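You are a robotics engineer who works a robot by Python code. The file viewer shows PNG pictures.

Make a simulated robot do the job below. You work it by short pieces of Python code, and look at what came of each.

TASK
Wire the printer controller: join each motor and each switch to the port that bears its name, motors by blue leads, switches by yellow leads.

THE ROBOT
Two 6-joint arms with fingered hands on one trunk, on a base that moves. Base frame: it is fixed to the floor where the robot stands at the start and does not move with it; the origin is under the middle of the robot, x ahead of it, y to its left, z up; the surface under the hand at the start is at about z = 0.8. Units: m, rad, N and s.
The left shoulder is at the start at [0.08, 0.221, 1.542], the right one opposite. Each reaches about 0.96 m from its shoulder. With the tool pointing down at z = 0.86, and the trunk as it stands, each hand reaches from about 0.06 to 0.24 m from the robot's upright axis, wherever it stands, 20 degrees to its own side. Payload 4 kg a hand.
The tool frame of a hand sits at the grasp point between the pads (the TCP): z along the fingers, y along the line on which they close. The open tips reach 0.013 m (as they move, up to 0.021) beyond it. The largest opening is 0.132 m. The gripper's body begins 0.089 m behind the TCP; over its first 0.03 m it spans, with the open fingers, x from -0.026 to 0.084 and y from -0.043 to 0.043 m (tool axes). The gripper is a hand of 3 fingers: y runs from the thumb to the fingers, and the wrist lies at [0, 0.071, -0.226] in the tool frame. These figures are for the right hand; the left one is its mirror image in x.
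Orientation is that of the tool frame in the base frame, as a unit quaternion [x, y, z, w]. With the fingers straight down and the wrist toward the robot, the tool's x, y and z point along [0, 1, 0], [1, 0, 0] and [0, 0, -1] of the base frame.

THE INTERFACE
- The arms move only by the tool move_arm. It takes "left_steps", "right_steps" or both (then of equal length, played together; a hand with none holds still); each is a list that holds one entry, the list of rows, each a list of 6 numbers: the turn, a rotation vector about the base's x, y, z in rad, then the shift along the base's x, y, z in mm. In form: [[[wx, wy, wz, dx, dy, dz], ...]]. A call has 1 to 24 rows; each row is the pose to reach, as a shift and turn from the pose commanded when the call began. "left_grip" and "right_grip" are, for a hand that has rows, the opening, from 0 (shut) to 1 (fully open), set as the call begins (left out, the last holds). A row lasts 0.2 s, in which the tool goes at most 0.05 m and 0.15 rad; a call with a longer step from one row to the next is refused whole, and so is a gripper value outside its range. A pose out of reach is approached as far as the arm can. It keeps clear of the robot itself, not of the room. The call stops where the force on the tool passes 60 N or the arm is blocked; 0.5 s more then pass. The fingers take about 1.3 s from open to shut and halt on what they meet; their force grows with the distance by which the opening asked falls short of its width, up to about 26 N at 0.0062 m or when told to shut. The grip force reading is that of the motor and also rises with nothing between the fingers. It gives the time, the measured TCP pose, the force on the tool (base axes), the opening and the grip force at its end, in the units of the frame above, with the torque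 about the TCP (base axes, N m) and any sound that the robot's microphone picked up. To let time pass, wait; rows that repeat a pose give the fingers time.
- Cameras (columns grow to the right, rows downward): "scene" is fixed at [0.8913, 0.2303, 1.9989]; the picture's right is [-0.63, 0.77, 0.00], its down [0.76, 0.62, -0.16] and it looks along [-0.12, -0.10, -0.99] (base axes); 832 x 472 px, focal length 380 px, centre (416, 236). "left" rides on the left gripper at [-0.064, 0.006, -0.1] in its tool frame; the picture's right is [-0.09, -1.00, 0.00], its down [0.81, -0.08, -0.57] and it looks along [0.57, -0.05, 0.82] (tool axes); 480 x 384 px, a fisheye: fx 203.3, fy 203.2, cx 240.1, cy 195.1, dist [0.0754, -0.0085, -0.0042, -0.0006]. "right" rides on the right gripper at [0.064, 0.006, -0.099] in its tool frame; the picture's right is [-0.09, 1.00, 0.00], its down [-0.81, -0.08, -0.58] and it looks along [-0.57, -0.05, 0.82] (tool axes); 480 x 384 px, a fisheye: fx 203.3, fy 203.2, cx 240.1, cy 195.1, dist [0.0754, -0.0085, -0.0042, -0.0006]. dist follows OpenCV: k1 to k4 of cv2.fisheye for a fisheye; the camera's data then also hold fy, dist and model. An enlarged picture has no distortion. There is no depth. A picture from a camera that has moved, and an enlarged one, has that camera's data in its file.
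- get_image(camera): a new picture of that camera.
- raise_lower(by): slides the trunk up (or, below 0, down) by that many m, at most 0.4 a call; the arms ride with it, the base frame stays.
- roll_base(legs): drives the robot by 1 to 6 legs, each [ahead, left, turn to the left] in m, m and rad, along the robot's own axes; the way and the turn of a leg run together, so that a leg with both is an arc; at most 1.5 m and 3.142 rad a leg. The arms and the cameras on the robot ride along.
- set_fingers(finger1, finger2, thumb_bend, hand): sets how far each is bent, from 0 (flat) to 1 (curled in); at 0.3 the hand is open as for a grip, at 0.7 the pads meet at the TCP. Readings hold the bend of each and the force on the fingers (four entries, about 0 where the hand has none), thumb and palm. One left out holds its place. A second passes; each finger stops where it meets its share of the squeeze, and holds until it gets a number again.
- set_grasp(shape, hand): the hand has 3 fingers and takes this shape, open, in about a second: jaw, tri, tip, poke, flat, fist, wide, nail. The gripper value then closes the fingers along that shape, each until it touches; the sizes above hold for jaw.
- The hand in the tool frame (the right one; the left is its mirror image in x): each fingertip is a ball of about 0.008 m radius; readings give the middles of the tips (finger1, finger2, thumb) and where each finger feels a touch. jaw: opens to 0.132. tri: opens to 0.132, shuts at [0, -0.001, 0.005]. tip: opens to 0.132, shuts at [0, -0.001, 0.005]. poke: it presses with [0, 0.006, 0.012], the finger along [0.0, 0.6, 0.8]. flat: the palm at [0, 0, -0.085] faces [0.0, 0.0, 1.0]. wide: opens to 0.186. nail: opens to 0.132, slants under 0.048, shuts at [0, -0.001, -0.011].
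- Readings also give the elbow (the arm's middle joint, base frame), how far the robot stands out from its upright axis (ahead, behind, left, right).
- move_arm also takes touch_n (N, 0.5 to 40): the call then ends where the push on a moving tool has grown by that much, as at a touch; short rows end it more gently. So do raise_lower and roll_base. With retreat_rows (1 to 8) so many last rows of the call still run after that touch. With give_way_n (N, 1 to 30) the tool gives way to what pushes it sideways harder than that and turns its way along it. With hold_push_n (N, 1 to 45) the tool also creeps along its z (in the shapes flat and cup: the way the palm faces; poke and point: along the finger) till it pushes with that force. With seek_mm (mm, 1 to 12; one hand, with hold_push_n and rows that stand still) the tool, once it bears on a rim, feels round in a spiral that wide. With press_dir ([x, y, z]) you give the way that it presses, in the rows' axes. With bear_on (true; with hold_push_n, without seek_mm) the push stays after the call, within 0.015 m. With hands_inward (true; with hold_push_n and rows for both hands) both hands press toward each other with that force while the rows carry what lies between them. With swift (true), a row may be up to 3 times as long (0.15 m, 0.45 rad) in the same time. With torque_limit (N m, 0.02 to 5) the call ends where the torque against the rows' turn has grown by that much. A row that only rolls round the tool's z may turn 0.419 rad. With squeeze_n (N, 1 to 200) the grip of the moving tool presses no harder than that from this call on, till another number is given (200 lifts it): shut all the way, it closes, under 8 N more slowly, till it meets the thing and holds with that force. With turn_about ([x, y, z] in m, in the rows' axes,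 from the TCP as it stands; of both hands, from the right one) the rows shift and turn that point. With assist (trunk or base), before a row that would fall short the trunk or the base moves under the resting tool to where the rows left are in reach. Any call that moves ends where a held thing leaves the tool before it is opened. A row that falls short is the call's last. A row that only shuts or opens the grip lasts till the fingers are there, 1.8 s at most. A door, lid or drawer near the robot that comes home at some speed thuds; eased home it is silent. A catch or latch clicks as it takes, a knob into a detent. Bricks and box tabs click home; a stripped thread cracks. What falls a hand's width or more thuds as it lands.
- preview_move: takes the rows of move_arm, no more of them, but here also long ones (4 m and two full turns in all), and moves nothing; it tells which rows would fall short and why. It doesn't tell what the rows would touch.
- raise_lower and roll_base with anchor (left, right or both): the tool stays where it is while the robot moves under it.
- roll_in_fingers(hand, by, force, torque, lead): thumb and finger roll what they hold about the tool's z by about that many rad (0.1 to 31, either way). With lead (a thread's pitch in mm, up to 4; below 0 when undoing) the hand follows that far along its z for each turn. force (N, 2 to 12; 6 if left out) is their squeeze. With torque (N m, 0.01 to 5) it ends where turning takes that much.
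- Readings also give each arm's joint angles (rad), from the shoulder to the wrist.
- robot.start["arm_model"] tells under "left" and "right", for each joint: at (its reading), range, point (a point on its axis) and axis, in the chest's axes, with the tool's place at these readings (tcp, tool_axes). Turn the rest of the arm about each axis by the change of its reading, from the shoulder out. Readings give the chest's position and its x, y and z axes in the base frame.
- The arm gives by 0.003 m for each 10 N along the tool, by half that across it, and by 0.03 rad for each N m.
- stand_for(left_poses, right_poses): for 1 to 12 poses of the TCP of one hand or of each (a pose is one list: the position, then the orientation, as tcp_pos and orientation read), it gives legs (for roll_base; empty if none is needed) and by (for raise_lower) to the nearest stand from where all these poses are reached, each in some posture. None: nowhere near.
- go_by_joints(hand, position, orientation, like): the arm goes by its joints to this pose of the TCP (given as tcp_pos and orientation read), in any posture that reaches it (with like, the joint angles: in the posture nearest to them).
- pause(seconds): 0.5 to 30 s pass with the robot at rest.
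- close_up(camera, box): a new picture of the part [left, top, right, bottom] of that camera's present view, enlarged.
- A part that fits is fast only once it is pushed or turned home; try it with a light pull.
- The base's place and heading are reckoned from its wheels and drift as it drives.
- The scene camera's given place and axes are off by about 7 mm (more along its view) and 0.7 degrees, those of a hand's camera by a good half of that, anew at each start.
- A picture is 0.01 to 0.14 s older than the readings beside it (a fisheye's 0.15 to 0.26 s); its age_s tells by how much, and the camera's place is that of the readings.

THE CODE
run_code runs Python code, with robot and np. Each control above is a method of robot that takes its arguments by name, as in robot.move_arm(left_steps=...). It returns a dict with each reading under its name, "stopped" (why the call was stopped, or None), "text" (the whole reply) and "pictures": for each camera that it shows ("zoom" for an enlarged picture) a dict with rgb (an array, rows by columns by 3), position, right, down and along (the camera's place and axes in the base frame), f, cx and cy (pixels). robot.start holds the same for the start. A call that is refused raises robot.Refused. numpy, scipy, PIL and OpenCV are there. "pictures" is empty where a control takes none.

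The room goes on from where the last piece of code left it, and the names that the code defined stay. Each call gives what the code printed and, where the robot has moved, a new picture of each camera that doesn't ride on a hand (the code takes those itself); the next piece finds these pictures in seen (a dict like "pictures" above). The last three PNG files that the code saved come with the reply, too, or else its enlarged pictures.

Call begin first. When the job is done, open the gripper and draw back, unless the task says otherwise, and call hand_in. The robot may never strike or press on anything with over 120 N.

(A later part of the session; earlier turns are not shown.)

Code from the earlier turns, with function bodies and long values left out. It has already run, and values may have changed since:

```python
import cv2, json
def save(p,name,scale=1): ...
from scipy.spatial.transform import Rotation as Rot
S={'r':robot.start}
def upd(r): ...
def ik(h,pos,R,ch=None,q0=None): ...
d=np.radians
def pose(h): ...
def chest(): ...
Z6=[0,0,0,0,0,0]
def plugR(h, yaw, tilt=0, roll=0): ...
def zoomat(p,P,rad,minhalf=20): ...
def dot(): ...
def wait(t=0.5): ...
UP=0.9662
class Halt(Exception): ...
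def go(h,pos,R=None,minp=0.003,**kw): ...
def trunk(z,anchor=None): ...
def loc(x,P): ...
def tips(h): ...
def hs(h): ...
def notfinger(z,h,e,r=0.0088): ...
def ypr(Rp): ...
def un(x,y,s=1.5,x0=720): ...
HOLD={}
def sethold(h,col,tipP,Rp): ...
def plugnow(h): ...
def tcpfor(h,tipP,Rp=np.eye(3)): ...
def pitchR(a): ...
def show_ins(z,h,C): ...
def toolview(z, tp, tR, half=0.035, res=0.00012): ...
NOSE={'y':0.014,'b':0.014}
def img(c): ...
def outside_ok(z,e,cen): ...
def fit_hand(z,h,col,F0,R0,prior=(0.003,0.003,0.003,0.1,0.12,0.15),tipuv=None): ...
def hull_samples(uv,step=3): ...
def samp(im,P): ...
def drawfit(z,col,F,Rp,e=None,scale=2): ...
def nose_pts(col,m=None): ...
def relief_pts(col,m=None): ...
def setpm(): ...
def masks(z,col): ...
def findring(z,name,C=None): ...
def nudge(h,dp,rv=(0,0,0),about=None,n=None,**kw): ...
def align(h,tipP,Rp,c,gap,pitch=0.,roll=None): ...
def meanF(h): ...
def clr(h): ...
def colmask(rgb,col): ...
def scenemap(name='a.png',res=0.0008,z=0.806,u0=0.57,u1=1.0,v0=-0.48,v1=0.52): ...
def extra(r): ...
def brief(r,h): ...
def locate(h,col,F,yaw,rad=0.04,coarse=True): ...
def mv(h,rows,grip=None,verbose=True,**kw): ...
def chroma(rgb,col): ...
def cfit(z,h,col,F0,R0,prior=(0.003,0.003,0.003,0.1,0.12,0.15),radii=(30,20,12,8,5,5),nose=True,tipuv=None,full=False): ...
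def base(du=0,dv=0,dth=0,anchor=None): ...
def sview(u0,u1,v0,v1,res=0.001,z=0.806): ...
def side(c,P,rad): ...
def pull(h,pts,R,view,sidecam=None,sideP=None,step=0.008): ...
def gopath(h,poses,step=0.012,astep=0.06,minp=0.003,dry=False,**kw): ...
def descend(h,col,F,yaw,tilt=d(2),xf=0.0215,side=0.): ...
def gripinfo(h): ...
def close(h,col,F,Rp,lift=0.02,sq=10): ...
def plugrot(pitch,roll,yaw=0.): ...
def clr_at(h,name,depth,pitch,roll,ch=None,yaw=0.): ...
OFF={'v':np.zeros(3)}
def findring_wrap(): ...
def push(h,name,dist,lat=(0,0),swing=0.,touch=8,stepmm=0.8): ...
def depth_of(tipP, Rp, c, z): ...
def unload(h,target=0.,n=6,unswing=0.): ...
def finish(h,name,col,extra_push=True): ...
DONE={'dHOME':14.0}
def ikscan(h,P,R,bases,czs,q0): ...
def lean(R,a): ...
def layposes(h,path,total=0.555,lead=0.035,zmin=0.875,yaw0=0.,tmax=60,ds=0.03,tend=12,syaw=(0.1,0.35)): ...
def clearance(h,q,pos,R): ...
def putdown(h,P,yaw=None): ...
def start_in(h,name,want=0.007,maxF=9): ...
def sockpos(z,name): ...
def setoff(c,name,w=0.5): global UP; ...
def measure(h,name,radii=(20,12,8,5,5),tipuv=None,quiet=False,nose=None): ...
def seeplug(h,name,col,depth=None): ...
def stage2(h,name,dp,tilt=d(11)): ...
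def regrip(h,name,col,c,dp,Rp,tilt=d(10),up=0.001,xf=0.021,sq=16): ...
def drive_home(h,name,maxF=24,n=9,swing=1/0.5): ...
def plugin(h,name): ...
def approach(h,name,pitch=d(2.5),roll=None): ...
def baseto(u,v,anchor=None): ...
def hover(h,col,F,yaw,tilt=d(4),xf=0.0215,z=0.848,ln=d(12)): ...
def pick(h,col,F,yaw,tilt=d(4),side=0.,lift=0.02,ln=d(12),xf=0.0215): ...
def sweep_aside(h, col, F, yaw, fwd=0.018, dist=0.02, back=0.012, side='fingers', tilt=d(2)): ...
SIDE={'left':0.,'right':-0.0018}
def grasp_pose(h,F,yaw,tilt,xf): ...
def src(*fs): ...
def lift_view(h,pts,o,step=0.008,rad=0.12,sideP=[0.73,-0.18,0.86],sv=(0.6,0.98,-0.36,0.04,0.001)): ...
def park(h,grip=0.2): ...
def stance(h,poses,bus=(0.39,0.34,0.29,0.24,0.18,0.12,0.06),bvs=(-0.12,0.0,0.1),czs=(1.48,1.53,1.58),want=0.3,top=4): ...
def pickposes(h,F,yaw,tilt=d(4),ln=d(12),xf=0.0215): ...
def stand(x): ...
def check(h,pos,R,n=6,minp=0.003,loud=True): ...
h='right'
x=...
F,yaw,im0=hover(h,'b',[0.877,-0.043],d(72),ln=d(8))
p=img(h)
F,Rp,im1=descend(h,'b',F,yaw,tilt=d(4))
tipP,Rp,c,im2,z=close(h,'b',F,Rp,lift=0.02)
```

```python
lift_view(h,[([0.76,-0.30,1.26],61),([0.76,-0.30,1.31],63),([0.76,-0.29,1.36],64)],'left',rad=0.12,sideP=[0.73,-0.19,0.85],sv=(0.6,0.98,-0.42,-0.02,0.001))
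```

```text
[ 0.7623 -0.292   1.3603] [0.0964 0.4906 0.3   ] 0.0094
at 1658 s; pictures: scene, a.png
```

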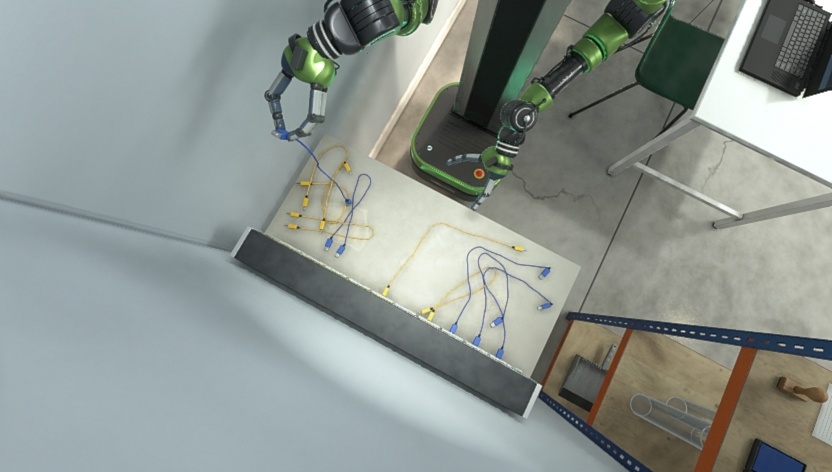

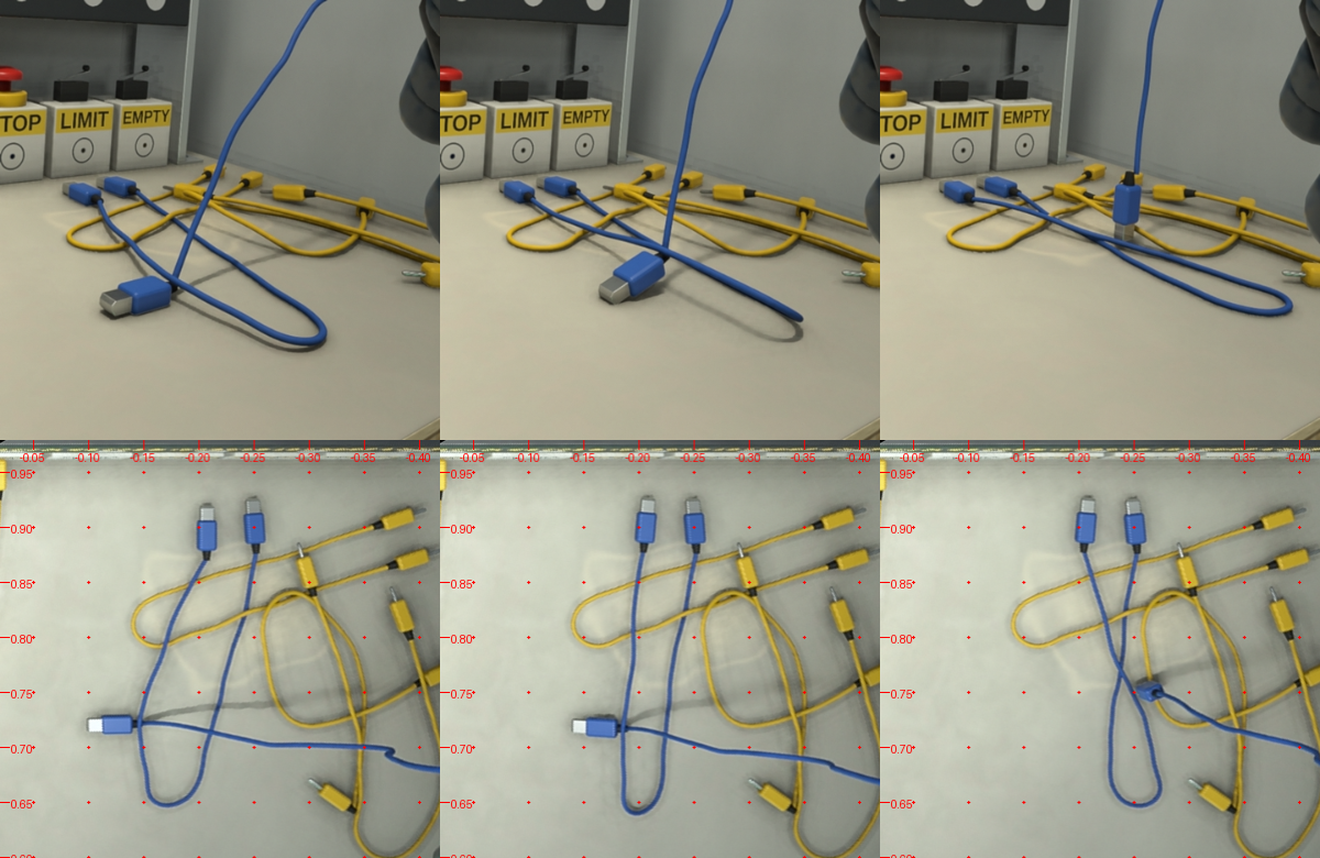

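```python
go(h,[0.78,-0.26,1.395],plugR(h,0,d(65)),step=0.006)
base(0.05,0.15); 
go(h,[0.88,-0.085,1.385],plugR(h,0,d(63)),step=0.005)
go('left',[0.66,0.14,0.94],plugR('left',d(-42),d(48)),grip=1.0,step=0.04,astep=0.14); wait(3)
V=[side('left',[0.86,-0.08,0.85],0.06)]; wait(0.7); V.append(side('left',[0.86,-0.08,0.85],0.06)); V.append(cv2.resize(sview(0.72,0.97,-0.2,0.05,0.000625),(400,400))); save(np.hstack(V),'a.png',1.1)
print(img('left')['position'])
```

```text
base [0.1679 0.0969 1.5808]  
[0.5718 0.2119 0.9591]
at 1674 s; pictures: scene, a.png
```

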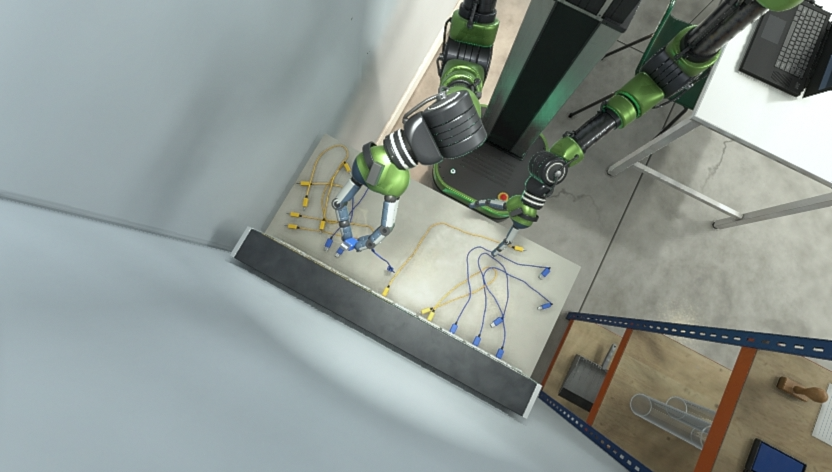

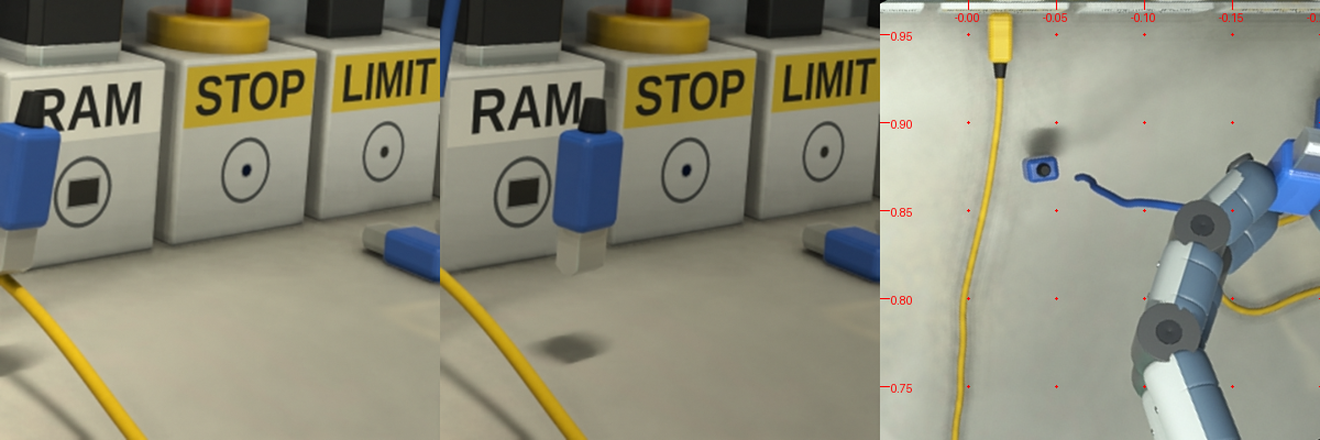

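```python
Rl=plugR(h,0,d(62)); V=[]
gopath(h,[([0.89,-0.11,1.36],Rl)],step=0.003); wait(1.5); V.append(side('left',[0.84,-0.08,0.83],0.1))
gopath(h,[([0.86,-0.11,1.33],Rl),([0.82,-0.10,1.27],Rl)],step=0.005); wait(0.8); V.append(side('left',[0.82,-0.08,0.83],0.1))
V.append(cv2.resize(sview(0.67,0.97,-0.2,0.1,0.00075),(400,400))); save(np.hstack(V),'a.png',1.1)
```

```text
at 1690 s; pictures: scene, a.png
```

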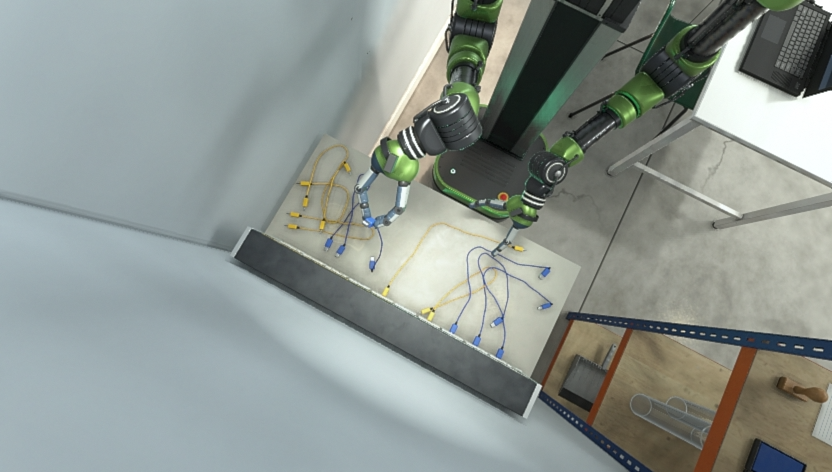

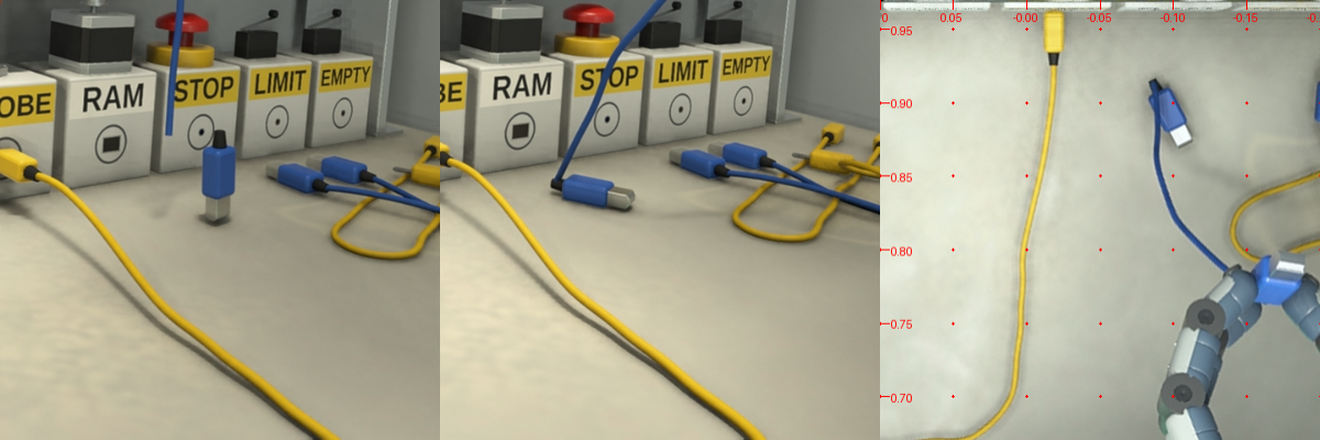

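```python
V=[]
gopath(h,[([0.80,-0.06,1.26],Rl)],step=0.006); base(-0.10,0); wait(0.8); V.append(side('left',[0.84,-0.08,0.83],0.12))
gopath(h,[([0.66,-0.04,1.235],Rl)],step=0.005); wait(0.8); V.append(side('left',[0.84,-0.08,0.83],0.12))
V.append(cv2.resize(sview(0.67,0.97,-0.2,0.1,0.00075),(400,400))); save(np.hstack(V),'a.png',1.1)
```

```text
base [0.0718 0.0972 1.5789]
at 1699 s; pictures: scene, a.png
```

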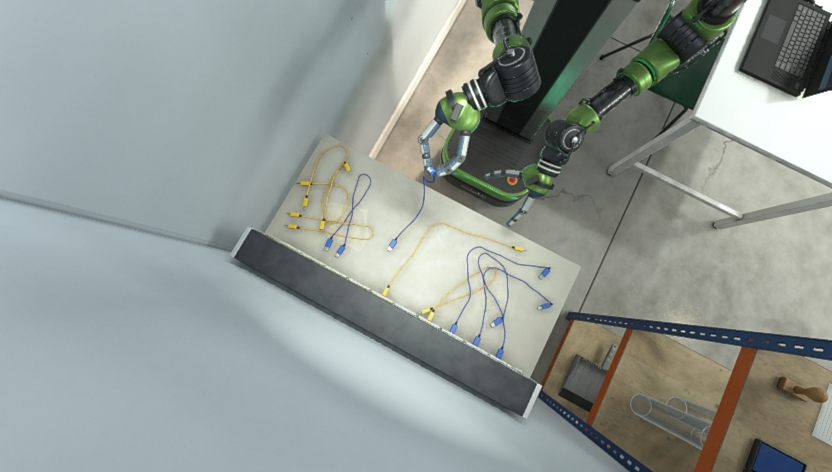

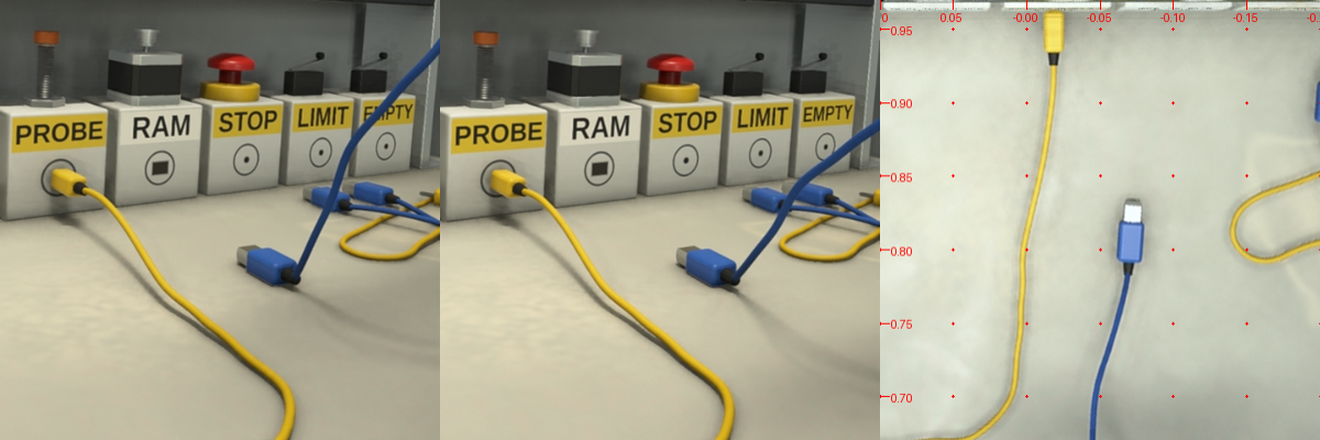

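```python
park('left')
gopath(h,[([0.68,0.0,1.12],plugR(h,0,d(54))),([0.73,0.04,1.04],plugR(h,0,d(46)))],step=0.008)
base(0.16,0.01,anchor='right')
gopath(h,[([0.81,0.055,0.94],plugR(h,d(4),d(30)))],step=0.008)
base(0.13,0.0,anchor='right'); trunk(1.49,anchor='right')
go(h,[0.87,0.05,0.88],plugR(h,d(8),d(16)),step=0.008); wait(0.6)
tipP,Rp,c,im,z=measure(h,None,radii=(30,20,12,8,5,5)); gripinfo(h); print('in tool',ypr(plugR(h,0,0)@HOLD[h]['R']))
print(clr_at(h,'dELBOW',0.007,d(1),0),pose('left')[0])
A=scenemap(None); save(np.hstack([A,cv2.resize(im,(A.shape[0],A.shape[0]))]),'a.png',0.9)
```

```text
base [0.2283 0.1025 1.5796]  
base [0.3674 0.0997 1.5793]  
front-tcp [26.4  4.1 -5.3] ypr [ 3.9 -7.6 -1.4] res 0.58 n 83
  w 0.0089 ff [3.5 6.7 9.7] tips in plug frame [[-37.6, 5.3, -6.6], [-15.0, 14.8, 1.9], [-25.0, -14.7, -1.2]]
in tool [ -4.543  -23.8853  -2.5068]
(np.float64(17.724564041909815), np.float64(1.0072216155254633e-08), 0.5814313681755419) [0.7021 0.3711 0.9091]
at 1726 s; pictures: scene, a.png
```

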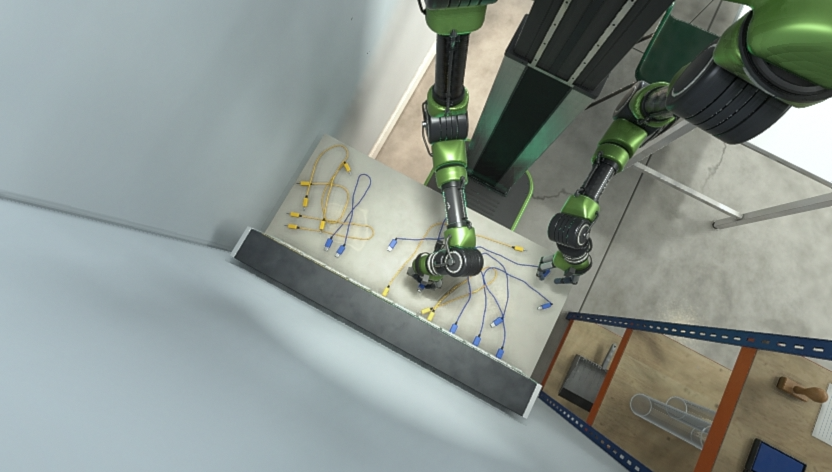

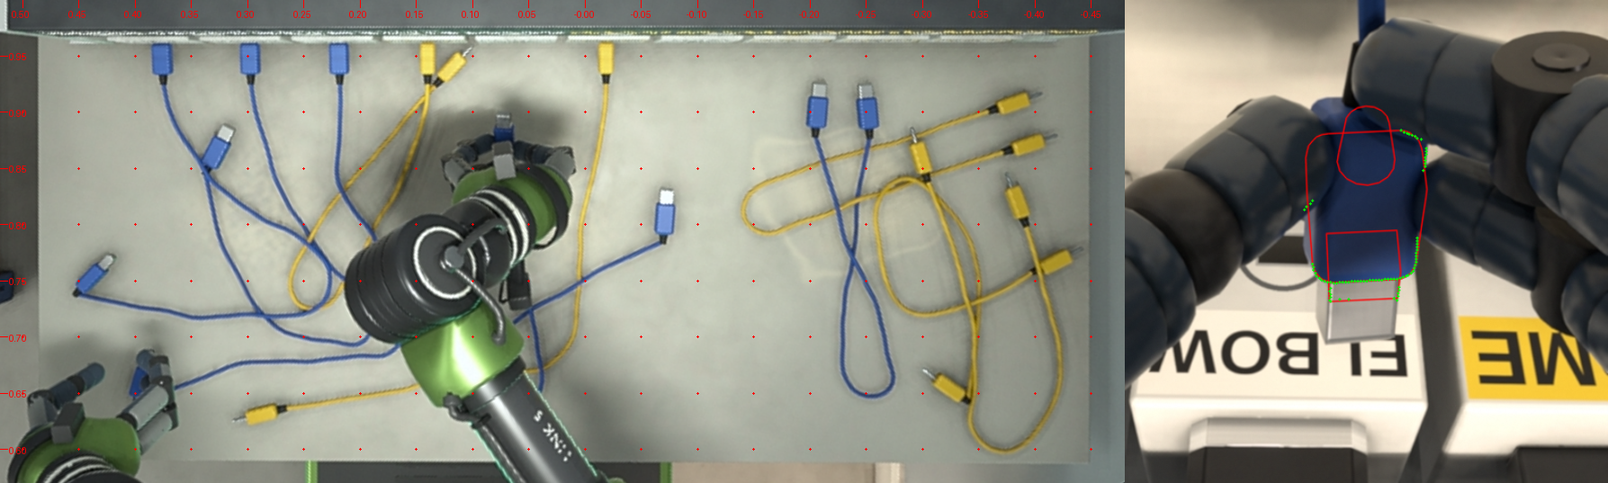

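```python
def refit(h,pitches=(-10,5,18,32),yaw=None):
    col=HOLD[h]['col']; s=1 if h=='left' else -1; tp,tR=pose(h); p=img(h); best=None
    B=plugR(h,0,0).T   # plug-level frame -> tool
    z=zoomat(p,tp+tR@B@[0.012,0,-0.006],0.037)
    for pt in pitches:
        Rp0=tR@B@plugrot(d(pt),0,s*d(7)); F0=tp+tR@B@[0.0,0,-0.009]+Rp0[:,0]*0.022
        try: F,Rp,e,res=cfit(z,h,col,F0,Rp0,prior=(0.003,0.003,0.003,0.1,0.15,0.15),radii=(30,20,12,8,5,5),nose=True)
        except Exception as ex: continue
        sc=len(e)/(0.4+res)
        print('   start',pt,'->',ypr(B.T@tR.T@Rp).round(1),'res %.2f n %d'%(res,len(e)))
        if best is None or sc>best[0]: best=(sc,F,Rp,e)
    sc,F,Rp,e=best; sethold(h,col,F+Rp[:,0]*NOSE[col],Rp); gripinfo(h); return drawfit(z,col,F,Rp,e,1)
im=refit(h); save(im,'a.png')
```

```text
start -10 -> [ -4.8 -24.5  -2.5] res 0.56 n 80
   start 5 -> [-6.5  4.3 -5. ] res 0.66 n 126
   start 18 -> [-6.3  5.3 -0.6] res 0.82 n 125
   start 32 -> [-6.2  5.8 -0.1] res 1.01 n 127
  w 0.0089 ff [3.5 6.7 9.7] tips in plug frame [[-37.9, 3.1, 10.2], [-14.6, 14.0, 7.6], [-23.3, -16.0, 8.0]]
at 1726 s; pictures: a.png
```

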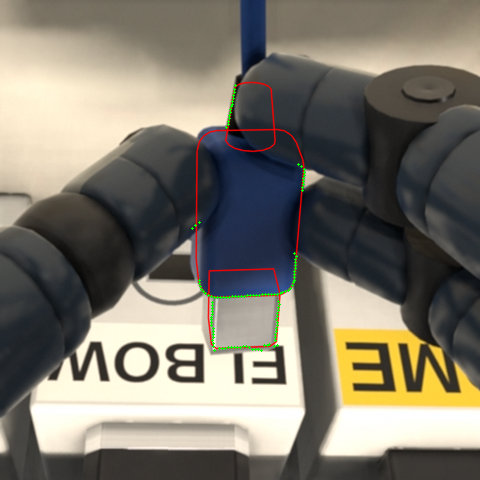

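```python
F,Rp,im=putdown(h,[0.875,0.045],d(0))
p=img(h); z=zoomat(p,[0.87,0.045,0.806],0.06); save(np.hstack([im,z['rgb']]),'a.png')
```

```text
right pos [0.8484 0.041  0.8189] F [ 1.1 -0.1 -0.5] w 0.0089 g 10.6 stop=stopped in row 14 (right hand): the force on the tool change 
  plug [0.8734 0.0458 0.8061] [ 6.1 -1.7 -0.4] res 0.66 n 248
at 1734 s; pictures: scene, a.png
```

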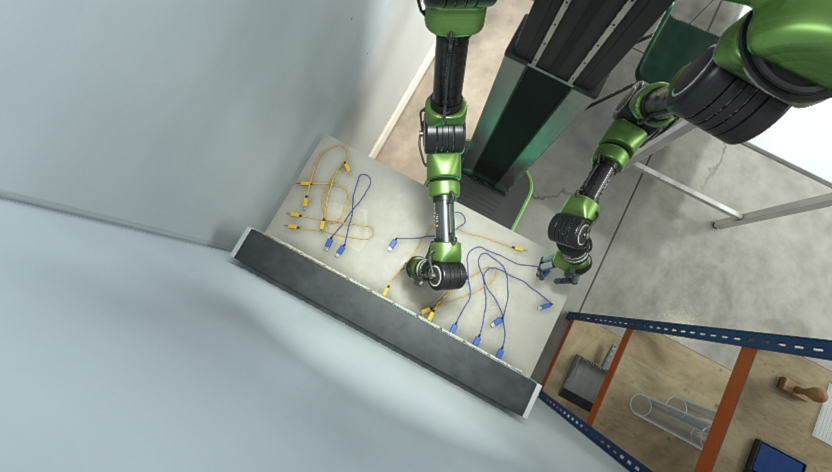

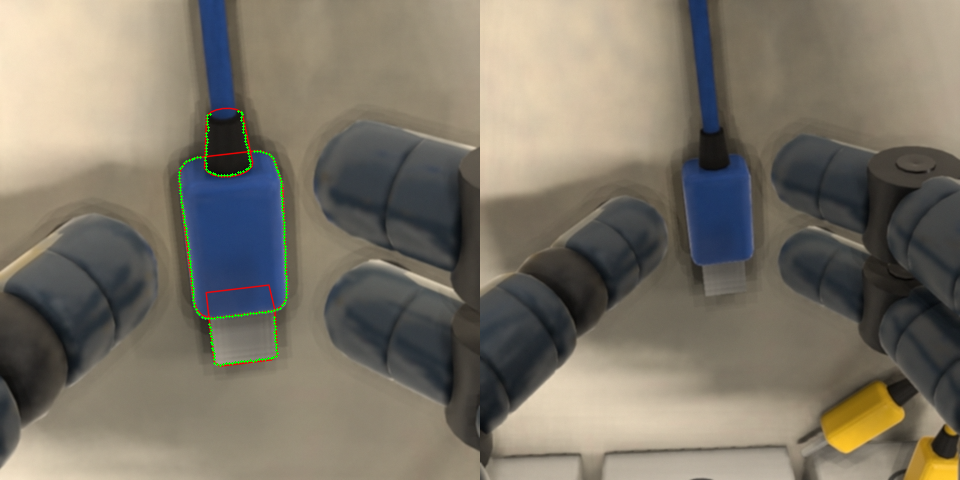

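```python
def regrip(h,name,col,c,dp,Rp,tilt=d(10),up=0.001,xf=0.021,sq=16):
    s=1 if h=='left' else -1; dy={'y':d(8.5),'b':d(13.5)}[col]; o=[0,-0.0005-SIDE[h],0.0045]
    Rp=plugrot(np.radians(ypr(Rp)[1])*0.3,np.radians(ypr(Rp)[2])*0.5)
    F=c-Rp[:,0]*(NOSE[col]-dp); M=F-Rp[:,0]*xf+[0,0,up]
    R=plugR(h,-s*dy,tilt,-0.03*s); P=M-R@o
    tp,tR=pose(h); nudge(h,P-tp,Rot.from_matrix(R@tR.T).as_rotvec(),touch_n=4); wait(0.6)
    c,dp,Rp2,im=seeplug(h,name,col,dp)
    F=c-Rp[:,0]*(NOSE[col]-dp); M=F-Rp[:,0]*xf+[0,0,up]; P=M-R@o; e=P-pose(h)[0]
    print('  regrip error',(e*1000).round(1))
    if np.linalg.norm(e)>0.001: nudge(h,e*0.8,touch_n=4)
    mv(h,[Z6],grip=0,squeeze_n=sq,verbose=False); sethold(h,col,F+Rp[:,0]*NOSE[col],Rp)
    F_=meanF(h); print('  F after closing',F_.round(1))
    if np.abs(F_[1:]).max()>2: nudge(h,[0,F_[1]*0.00015,F_[2]*0.00025],n=2); print('  F',meanF(h).round(1))
    out=measure(h,name,nose=False,quiet=True); gripinfo(h); return out
yaw=np.radians(ypr(Rp)[0])
F,Rp,im1=descend(h,'b',F,yaw,tilt=d(4))
if tips(h)[:,2].min()>0.8125: save(im1,'a.png'); raise Halt('stopped high')
tipP,Rp,c,im2,z=close(h,'b',F,Rp,lift=0.02)
print(clr_at(h,'dELBOW',0.007,d(1),0))
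tipP,Rp,c,im3=approach(h,'dELBOW',d(1.0)); print(clr(h))
save(np.hstack([im1,im2,im3]),'a.png')
```

```text
plug [0.8744 0.0448 0.8063] [ 6.3 -0.9  0.4] res 0.52 n 261
right pos [0.8529 0.0413 0.8163] F [ 0.1 -0.5  2.4] w 0.0229 g 0.0 stop=stopped in row 15 (right hand): the force on the tool change 
  tip heights [0.8105 0.8124 0.8113] ff [0.0, 0.0, 0.1, 0.0, 4.7, 0.0] F [-0.1  0.1  4.4]
  plug [0.8725 0.0458 0.8063] [ 6.3 -0.9  1.5] res 0.56 n 236
  plug front in tool [-19.4  -0.9  11.5] tips y [ 0.0186  0.0202 -0.0201]
front-tcp [ 21.9   4.  -10.2] ypr [ 4.6 -1.3 -1.3] res 0.50 n 165
  w 0.0121 ff [3.8 5.2 8.7] tips in plug frame [[-35.5, 8.4, 3.9], [-13.1, 13.4, 5.6], [-19.6, -15.6, 6.5]]
(np.float64(14.127257702818888), np.float64(2.8575534265515023e-09), 0.5117411668744636)
front-tcp [22.2  2.6 -7.7] ypr [ 0.1  1.3 -1.2] res 0.44 n 156 | ring r 12.07 n 108 off [  2.2 -19.7  -1.6] | tip-sock [-14.    6.8   1.1]
socket far from expected
front-tcp [21.6  3.4 -6.5] ypr [-0.1  1.4  0.3] res 0.45 n 168 | ring r 11.78 n 93 off [  2.5 -18.5  -1.9] | tip-sock [-3.9 -0.7 -0.3]
[0.0192 0.016  0.3776]
at 1752 s; pictures: scene, a.png
```

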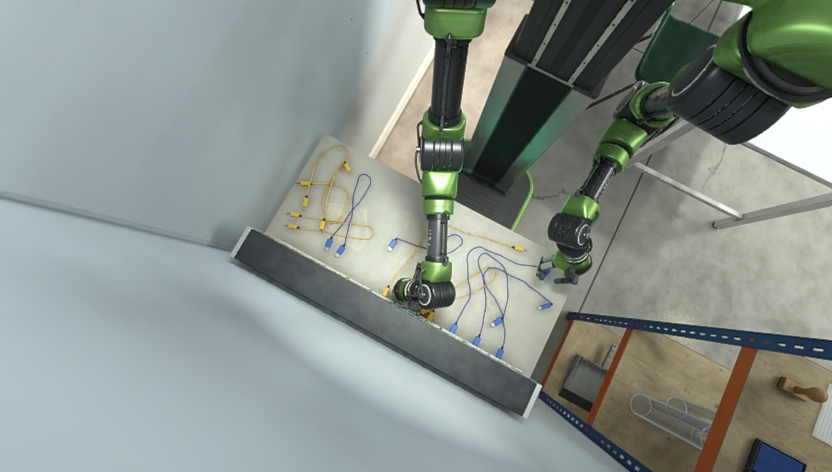

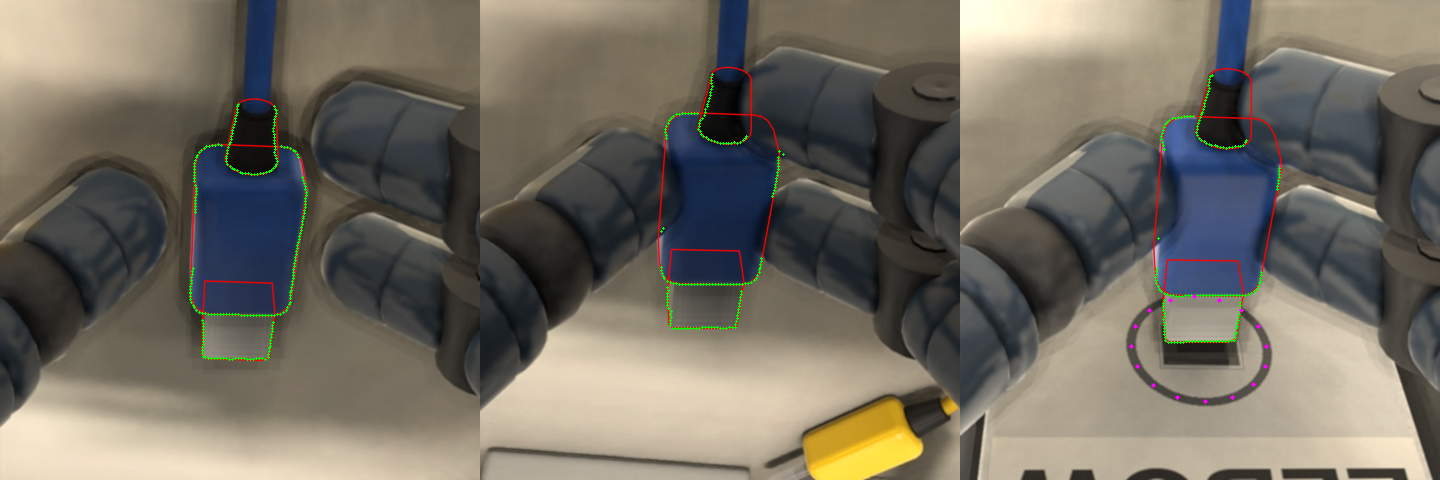

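```python
plugin('right','dELBOW'); print(DONE)
```

```text
front-tcp [21.   2.3 -8.5] ypr [ 0.   1.  -0.6] res 0.38 n 155 | ring r 11.82 n 120 off [  2.3 -19.2  -1.5] | tip-sock [-14.8   0.4  -2.6]
front-tcp [20.   1.3 -7.2] ypr [-0.   0.8  0.5] res 0.39 n 159 | ring r 11.86 n 93 off [  1.8 -19.7  -2.3] | tip-sock [-4.8 -0.8  0.7]
right pos [0.9363 0.0383 0.8314] F [-1.5  0.5  0. ] w 0.0116 g 9.7 stop=stopped in row 10 (right hand): the force on the tool change 
  F [-1.1 -0.8 -0.3] clear 11.9
  depth 3.0 ypr [-0.4  4.5 -0.5] tip-sock [ 1.3 -0.3  1.8]
  F [-4.8 -0.3  0.2] clear 12.4
  depth 3.5 ypr [-0.6  4.5 -0.4] tip-sock [ 2.  -0.4  1.6]
  F [-6.4 -0.1 -0.2] clear 11.1
  depth 5.7 ypr [-0.   3.5 -0.5] tip-sock [ 4.6 -0.2  1.3]
  F [-7.9  0.7  0.4] clear 6.9
  depth 7.1 ypr [ 0.5  1.9 -0.2] tip-sock [ 5.7 -0.2  1.5]
  in socket: depth 7.2 of 12.6 ypr [0.9 2.5 1.4] res 0.56 ring n 83
  in socket: depth 7.1 of 12.6 ypr [ 0.5  2.3 -0.1] res 0.44 ring n 76
  regrip error [-1.1  1.3 -0.8]
  F after closing [-0.1 -1.3  0.7]
  w 0.0117 ff [ 7.3  8.1 15.2] tips in plug frame [[-36.3, 8.8, -0.8], [-13.5, 14.3, 3.4], [-17.9, -13.7, 1.1]]
  F [-4.7  0.   0.3] clear 9.1
  depth 7.1 ypr [-3.   1.8 -0.8] snap False
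  F [-9.6  0.7  1.4] clear 8.7
  depth 7.0 ypr [-3.3  2.4 -0.6] snap False
  F [-11.7   2.1  -0.5] clear 7.9
  depth 7.9 ypr [-2.7  1.8 -0.9] snap False
  F [-11.4   2.3   0.3] clear 5.0
  depth 10.1 ypr [-2.9  1.5 -1.3] snap False
['heard: snap']
  F [-14.7   1.6   0.6] clear 3.5
  depth 12.6 ypr [-2.6  2.  -1.7] snap True
  F [-16.2   3.5   0.6] clear 3.5
  depth 12.4 ypr [-2.5  1.8 -1.9] snap False
  pull test [ 4.2 -0.5 -0.7]
  in socket: depth 12.5 of 12.6 ypr [-1.7  1.  -1.7] res 0.24 ring n 80
{'dHOME': 14.0, 'dPROBE': np.float64(13.9), 'dLIFT': np.float64(12.2), 'dAUGER': np.float64(12.5), 'dSHOULDER': np.float64(12.6), 'dELBOW': np.float64(12.5)}
at 1795 s; pictures: scene, a.png
```

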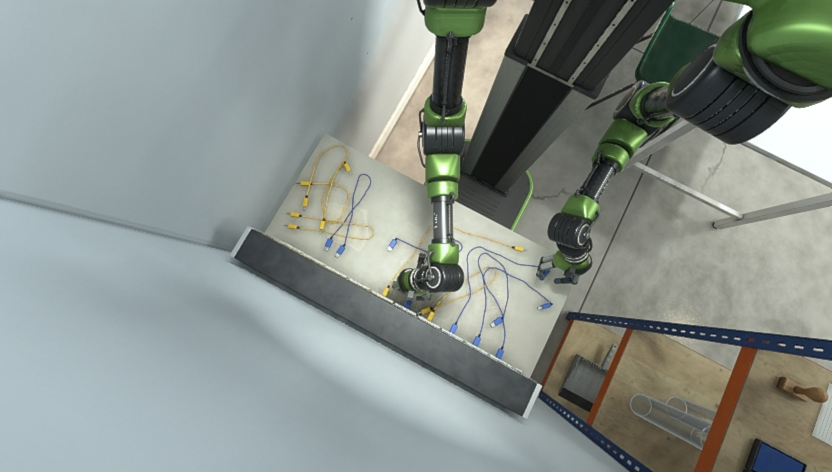

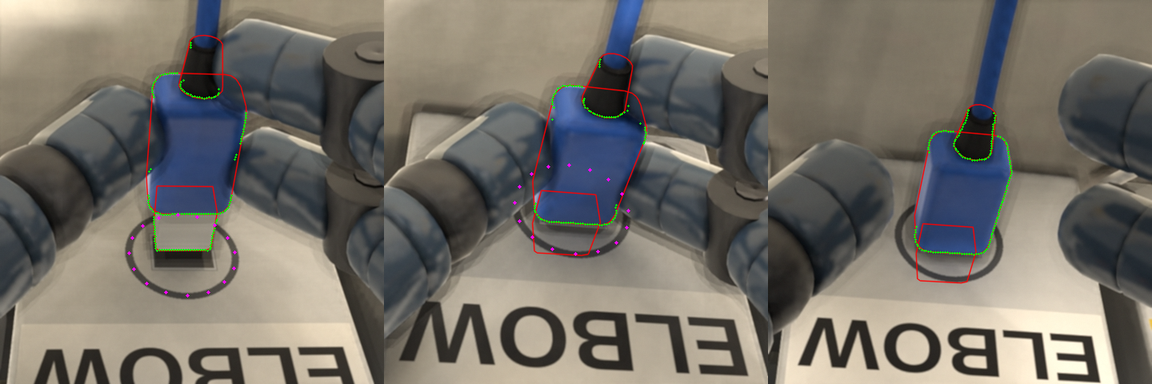

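```python
go(h,[0.82,0.0,0.92],plugR(h,0,d(22)),step=0.03); trunk(1.58); park(h); go('left',[0.70,0.48,1.0],plugR('left',0,d(15)),step=0.04); wait(0.6)
A=sview(0.58,0.98,-0.12,0.49,0.0005); save(A,'a.png'); print(OFF,UP,chest()[0])
```

```text
["left hand out of reach, approached as far as the arm can: row 3 (row 3: the arm would meet the robot's body; short by 0.037 m and 0.035 rad)"]
  goto err 0.0375 0.031
{'v': array([ 0.0014, -0.0186, -0.0008])} 0.9676394642437677 [0.3665 0.0981 1.5777]
at 1803 s; pictures: scene, a.png
```

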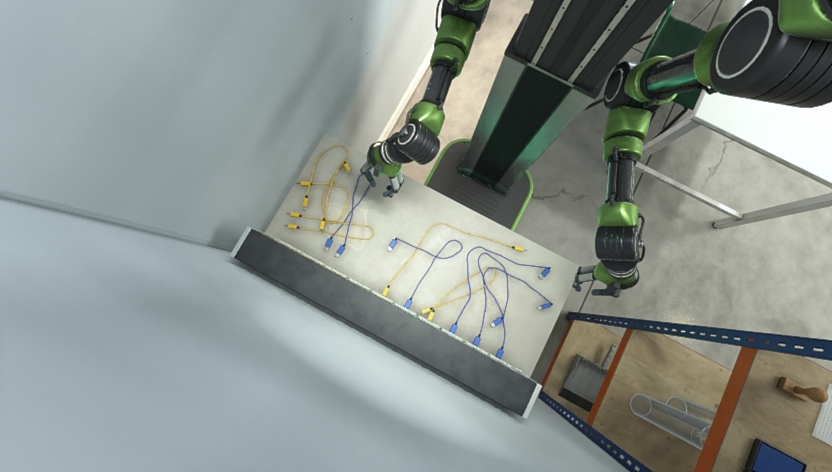

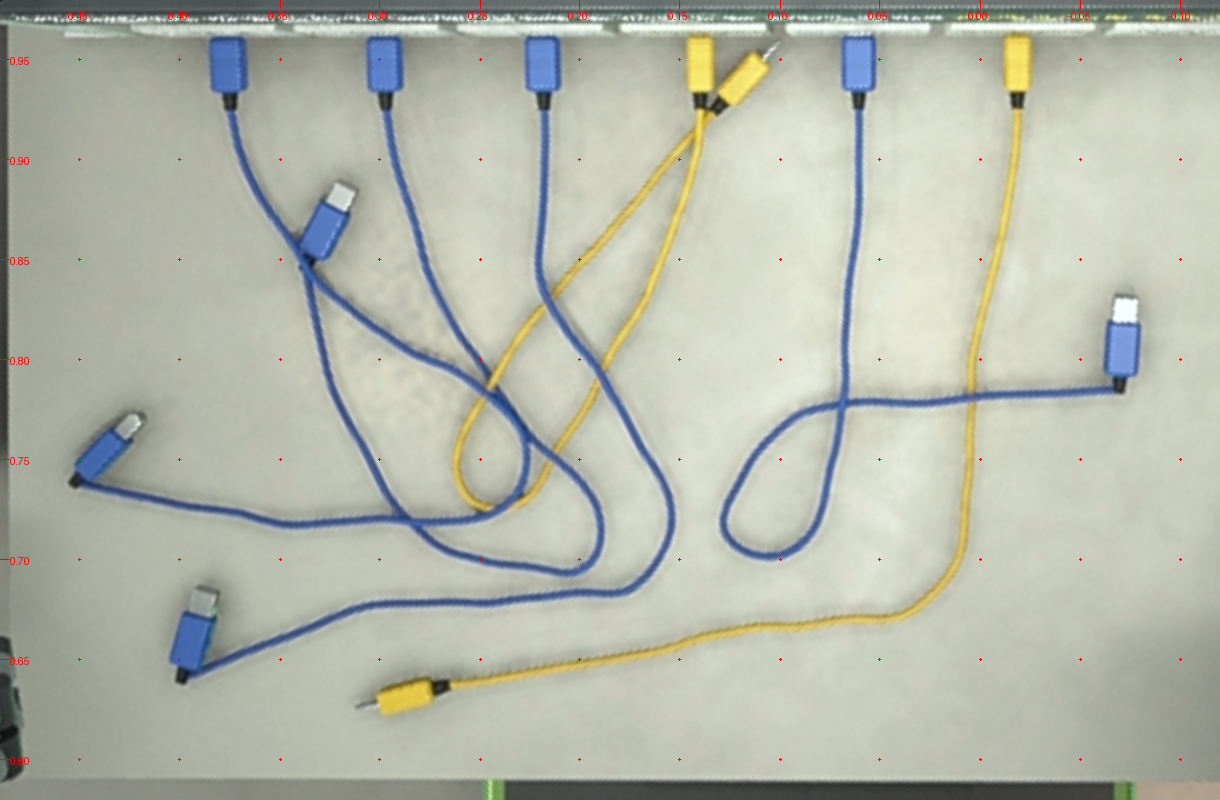

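```python
h='right'
go(h,[0.80,-0.05,0.93],plugR(h,0,d(15)),step=0.04)
upd(robot.set_grasp(shape='poke',hand=h)); wait(0.5); r=S['r']
print(r['right_fingertips'],{k:v for k,v in r.items() if 'bend' in k})
a=img(h)['rgb']; b=zoomat(img('scene'),pose(h)[0],0.1)['rgb']; save(np.hstack([cv2.resize(a,(600,480)),cv2.resize(b,(int(b.shape[1]*480/b.shape[0]),480))]),'a.png')
```

```text
[[0.0118, 0.0155, -0.0218], [-0.0127, 0.0152, -0.0221], [0.0003, 0.0265, -0.0152]] {'left_bend': [0.62, 0.62, 0.62], 'right_bend': [0.74, 0.74, 0.77]}
at 1807 s; pictures: scene, a.png
```

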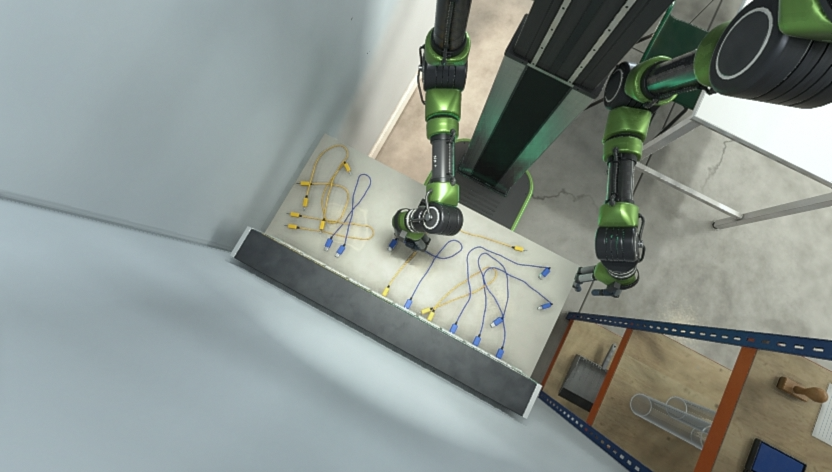

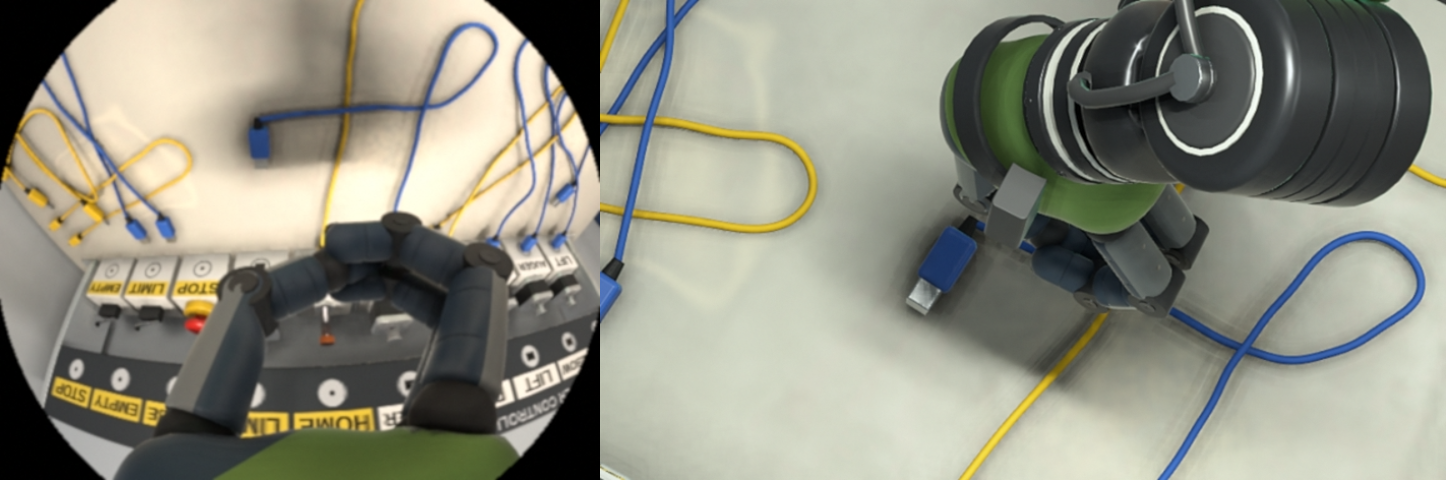

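```python
wait(1.5); r=S['r']; print(r['right_fingertips'],r['right_bend'],r['right_finger forces']); print(r['text'][:1500]); dot()
```

```text
[[0.0118, 0.0155, -0.0218], [-0.0127, 0.0152, -0.0221], [0.0003, 0.0265, -0.0152]] [0.74, 0.74, 0.77] [0.0, 0.0, 0.1, 0.0, 0.1, 0.0]
time_s: 1808.4
left_tcp_pos: [0.6037, 0.571, 0.9995]
left_orientation: [0.985, 0.095, 0.145, -0.015]
left_wrist_force: [-0.3, 0.8, -1.0]
left_mean force: [0.19, -0.16, 0.0]
left_torque: [-0.04, 0.0, 0.02]
left_width: 0.0259
left_grip_force: 0.1
left_shape: jaw
left_bend: [0.62, 0.62, 0.62]
left_finger forces: [0.0, 0.1, 0.0, 0.0, 0.0, 0.0]
left_fingertips: [[-0.0115, 0.0208, 0.0054], [0.012, 0.0204, 0.0054], [-0.0002, -0.0209, 0.0038]]
left_joint angles: [0.318, -0.513, 0.0, 2.147, -0.63, -1.211, -1.656]
left_elbow: [0.2456, 0.3286, 1.2365]
right_tcp_pos: [0.7929, 0.1049, 0.9288]
right_orientation: [-0.095, 0.987, 0.01, 0.131]
right_wrist_force: [0.2, 0.3, -0.8]
right_mean force: [-0.2, 0.07, 0.08]
right_torque: [0.04, -0.02, -0.03]
right_width: 0.0001
right_grip_force: 0.0
right_shape: poke
right_bend: [0.74, 0.74, 0.77]
right_finger forces: [0.0, 0.0, 0.1, 0.0, 0.1, 0.0]
right_fingertips: [[0.0118, 0.0155, -0.0218], [-0.0127, 0.0152, -0.0221], [0.0003, 0.0265, -0.0152]]
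right_joint angles: [-0.48, -0.117, 0.0, 1.637, -0.735, -1.637, -1.028]
right_elbow: [0.4493, -0.0412, 1.2013]
trunk travel left (down, up): [-0.831, 0.009]
robot x, y, heading: [0.3358, 0.168, 0.164]
stands out: [0.454, 0.29, 0.418, 0.317]
chest position: [0.3404, 0.1689, 1.5781]
chest axes: [[0.9864, 0.1645, -0.0008], [-0.1645, 0.9864, -0.0002], [0.0008, 0.0004, 1.0]]
at 1808 s; pictures: scene, dot.png
```

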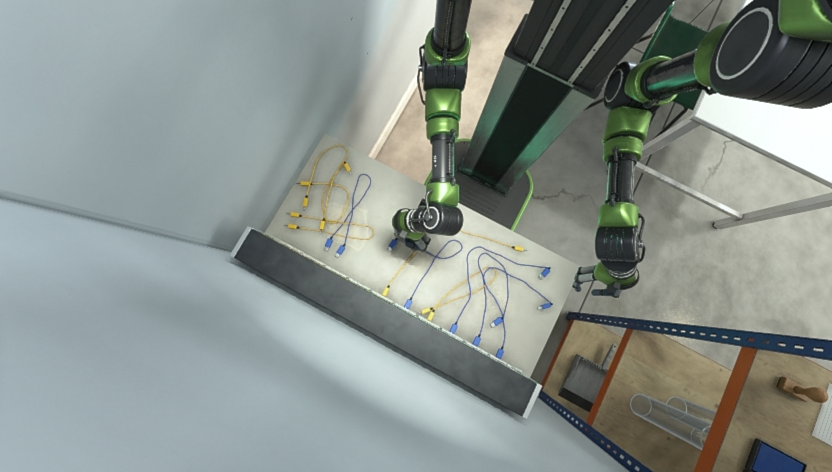

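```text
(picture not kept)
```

```python
upd(robot.set_grasp(shape='jaw',hand=h)); mv(h,[Z6],grip=0.4,verbose=False)
trunk(1.50)
Rt=plugR(h,d(20),d(14),d(25)); print(Rt@np.array(S['r']['right_fingertips']).T)
th=np.array(S['r']['right_fingertips'][2])
def thumbto(P,R=Rt): return np.array(P)-R@th
Pc=np.array([0.941,0.119,0])+OFF['v']*[1,1,0]
go(h,thumbto([0.90,Pc[1],0.87]),Rt,step=0.02,astep=0.1); wait(0.7)
F,Rp,im=locate(h,'y',np.array([0.951,0.109])+OFF['v'][:2],d(-45))
p=img(h); z=zoomat(p,F,0.07); save(np.hstack([im,z['rgb']]),'a.png'); print(clr(h),S['r']['right_joint angles'])
```

```text
trunk None ["left hand out of reach, approached as far as the arm can: row 1 (row 1: the arm would meet the robot's body; short by 0.064 m and 0.0 rad)"]
[[-0.0213  0.0012  0.0115]
 [ 0.0296  0.0347 -0.0286]
 [ 0.0069  0.0122 -0.0191]]
  plug [0.9571 0.0902 0.807 ] [-46.    2.1   3.4] res 0.47 n 211
[0.0527 0.0629 0.3663] [-0.503, 0.248, 0.0, 1.159, -0.312, -1.267, -1.241]
at 1816 s; pictures: scene, a.png
```

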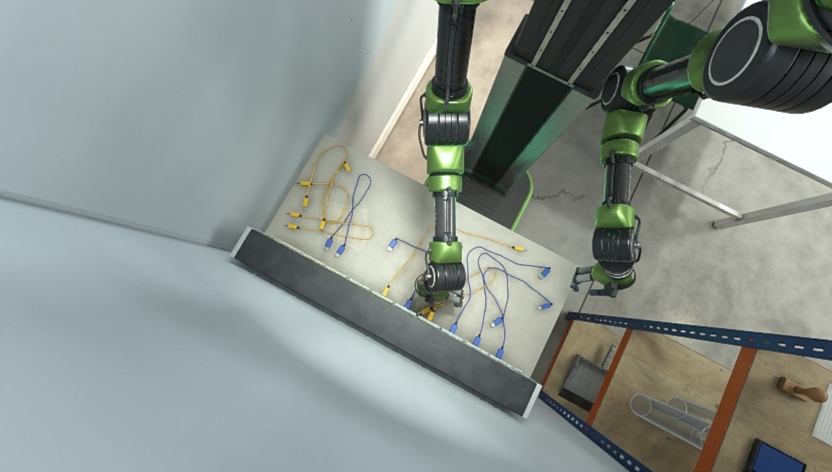

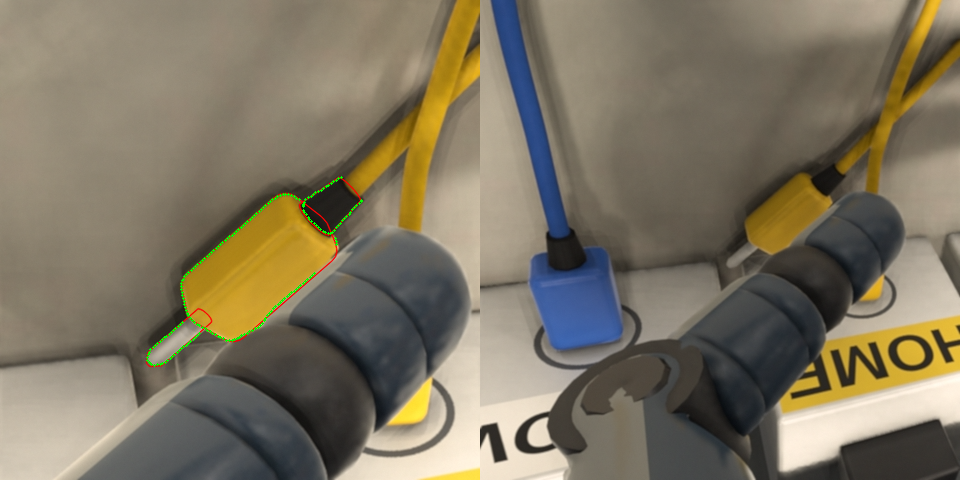

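```python
C=F-Rp[:,0]*0.015
Rt=plugR(h,d(8),d(16),d(25))
P=thumbto([C[0],C[1],0.835],Rt); q,e,m=ik(h,P-[0,0,0.015],Rt); print(clearance(h,q,P-[0,0,0.015],Rt),e,m)
go(h,P,Rt,step=0.006,touch_n=3)
r=mv(h,[[0,0,0,0,0,-1.0*k] for k in range(1,19)],touch_n=2,verbose=False); print(tips(h)[2],meanF(h),S['r']['right_finger forces'])
wait(0.3); p=img(h); z=zoomat(p,F,0.06); save(z['rgb'],'a.png')
```

```text
(np.float64(0.01003584749861642), np.float64(0.0130457997160357), np.float64(0.39951989874496874)) 2.2141675455866892e-10 0.5735612584103166
right pos [0.9406 0.1309 0.8437] F [-0.5  0.4  1. ] w 0.0523 g 0.0 stop=stopped in row 14 (right hand): the force on the tool change 
[0.9457 0.1014 0.8252] [ 0.0596 -0.2155  0.1   ] [0.0, 0.0, 0.0, 0.0, 0.6, 0.0]
Traceback (most recent call last):
  File "code191", line 6, in <module>
    wait(0.3); p=img(h); z=zoomat(p,F,0.06); save(z['rgb'],'a.png')
    ~~~~^^^^^
  File "code20", line 1, in wait
    def wait(t=0.5): return upd(robot.pause(seconds=t))
                                ~~~~~~~~~~~^^^^^^^^^^^
Refused: 0.3 is not a number from 0.5 to 30
at 1823 s; pictures: scene
```

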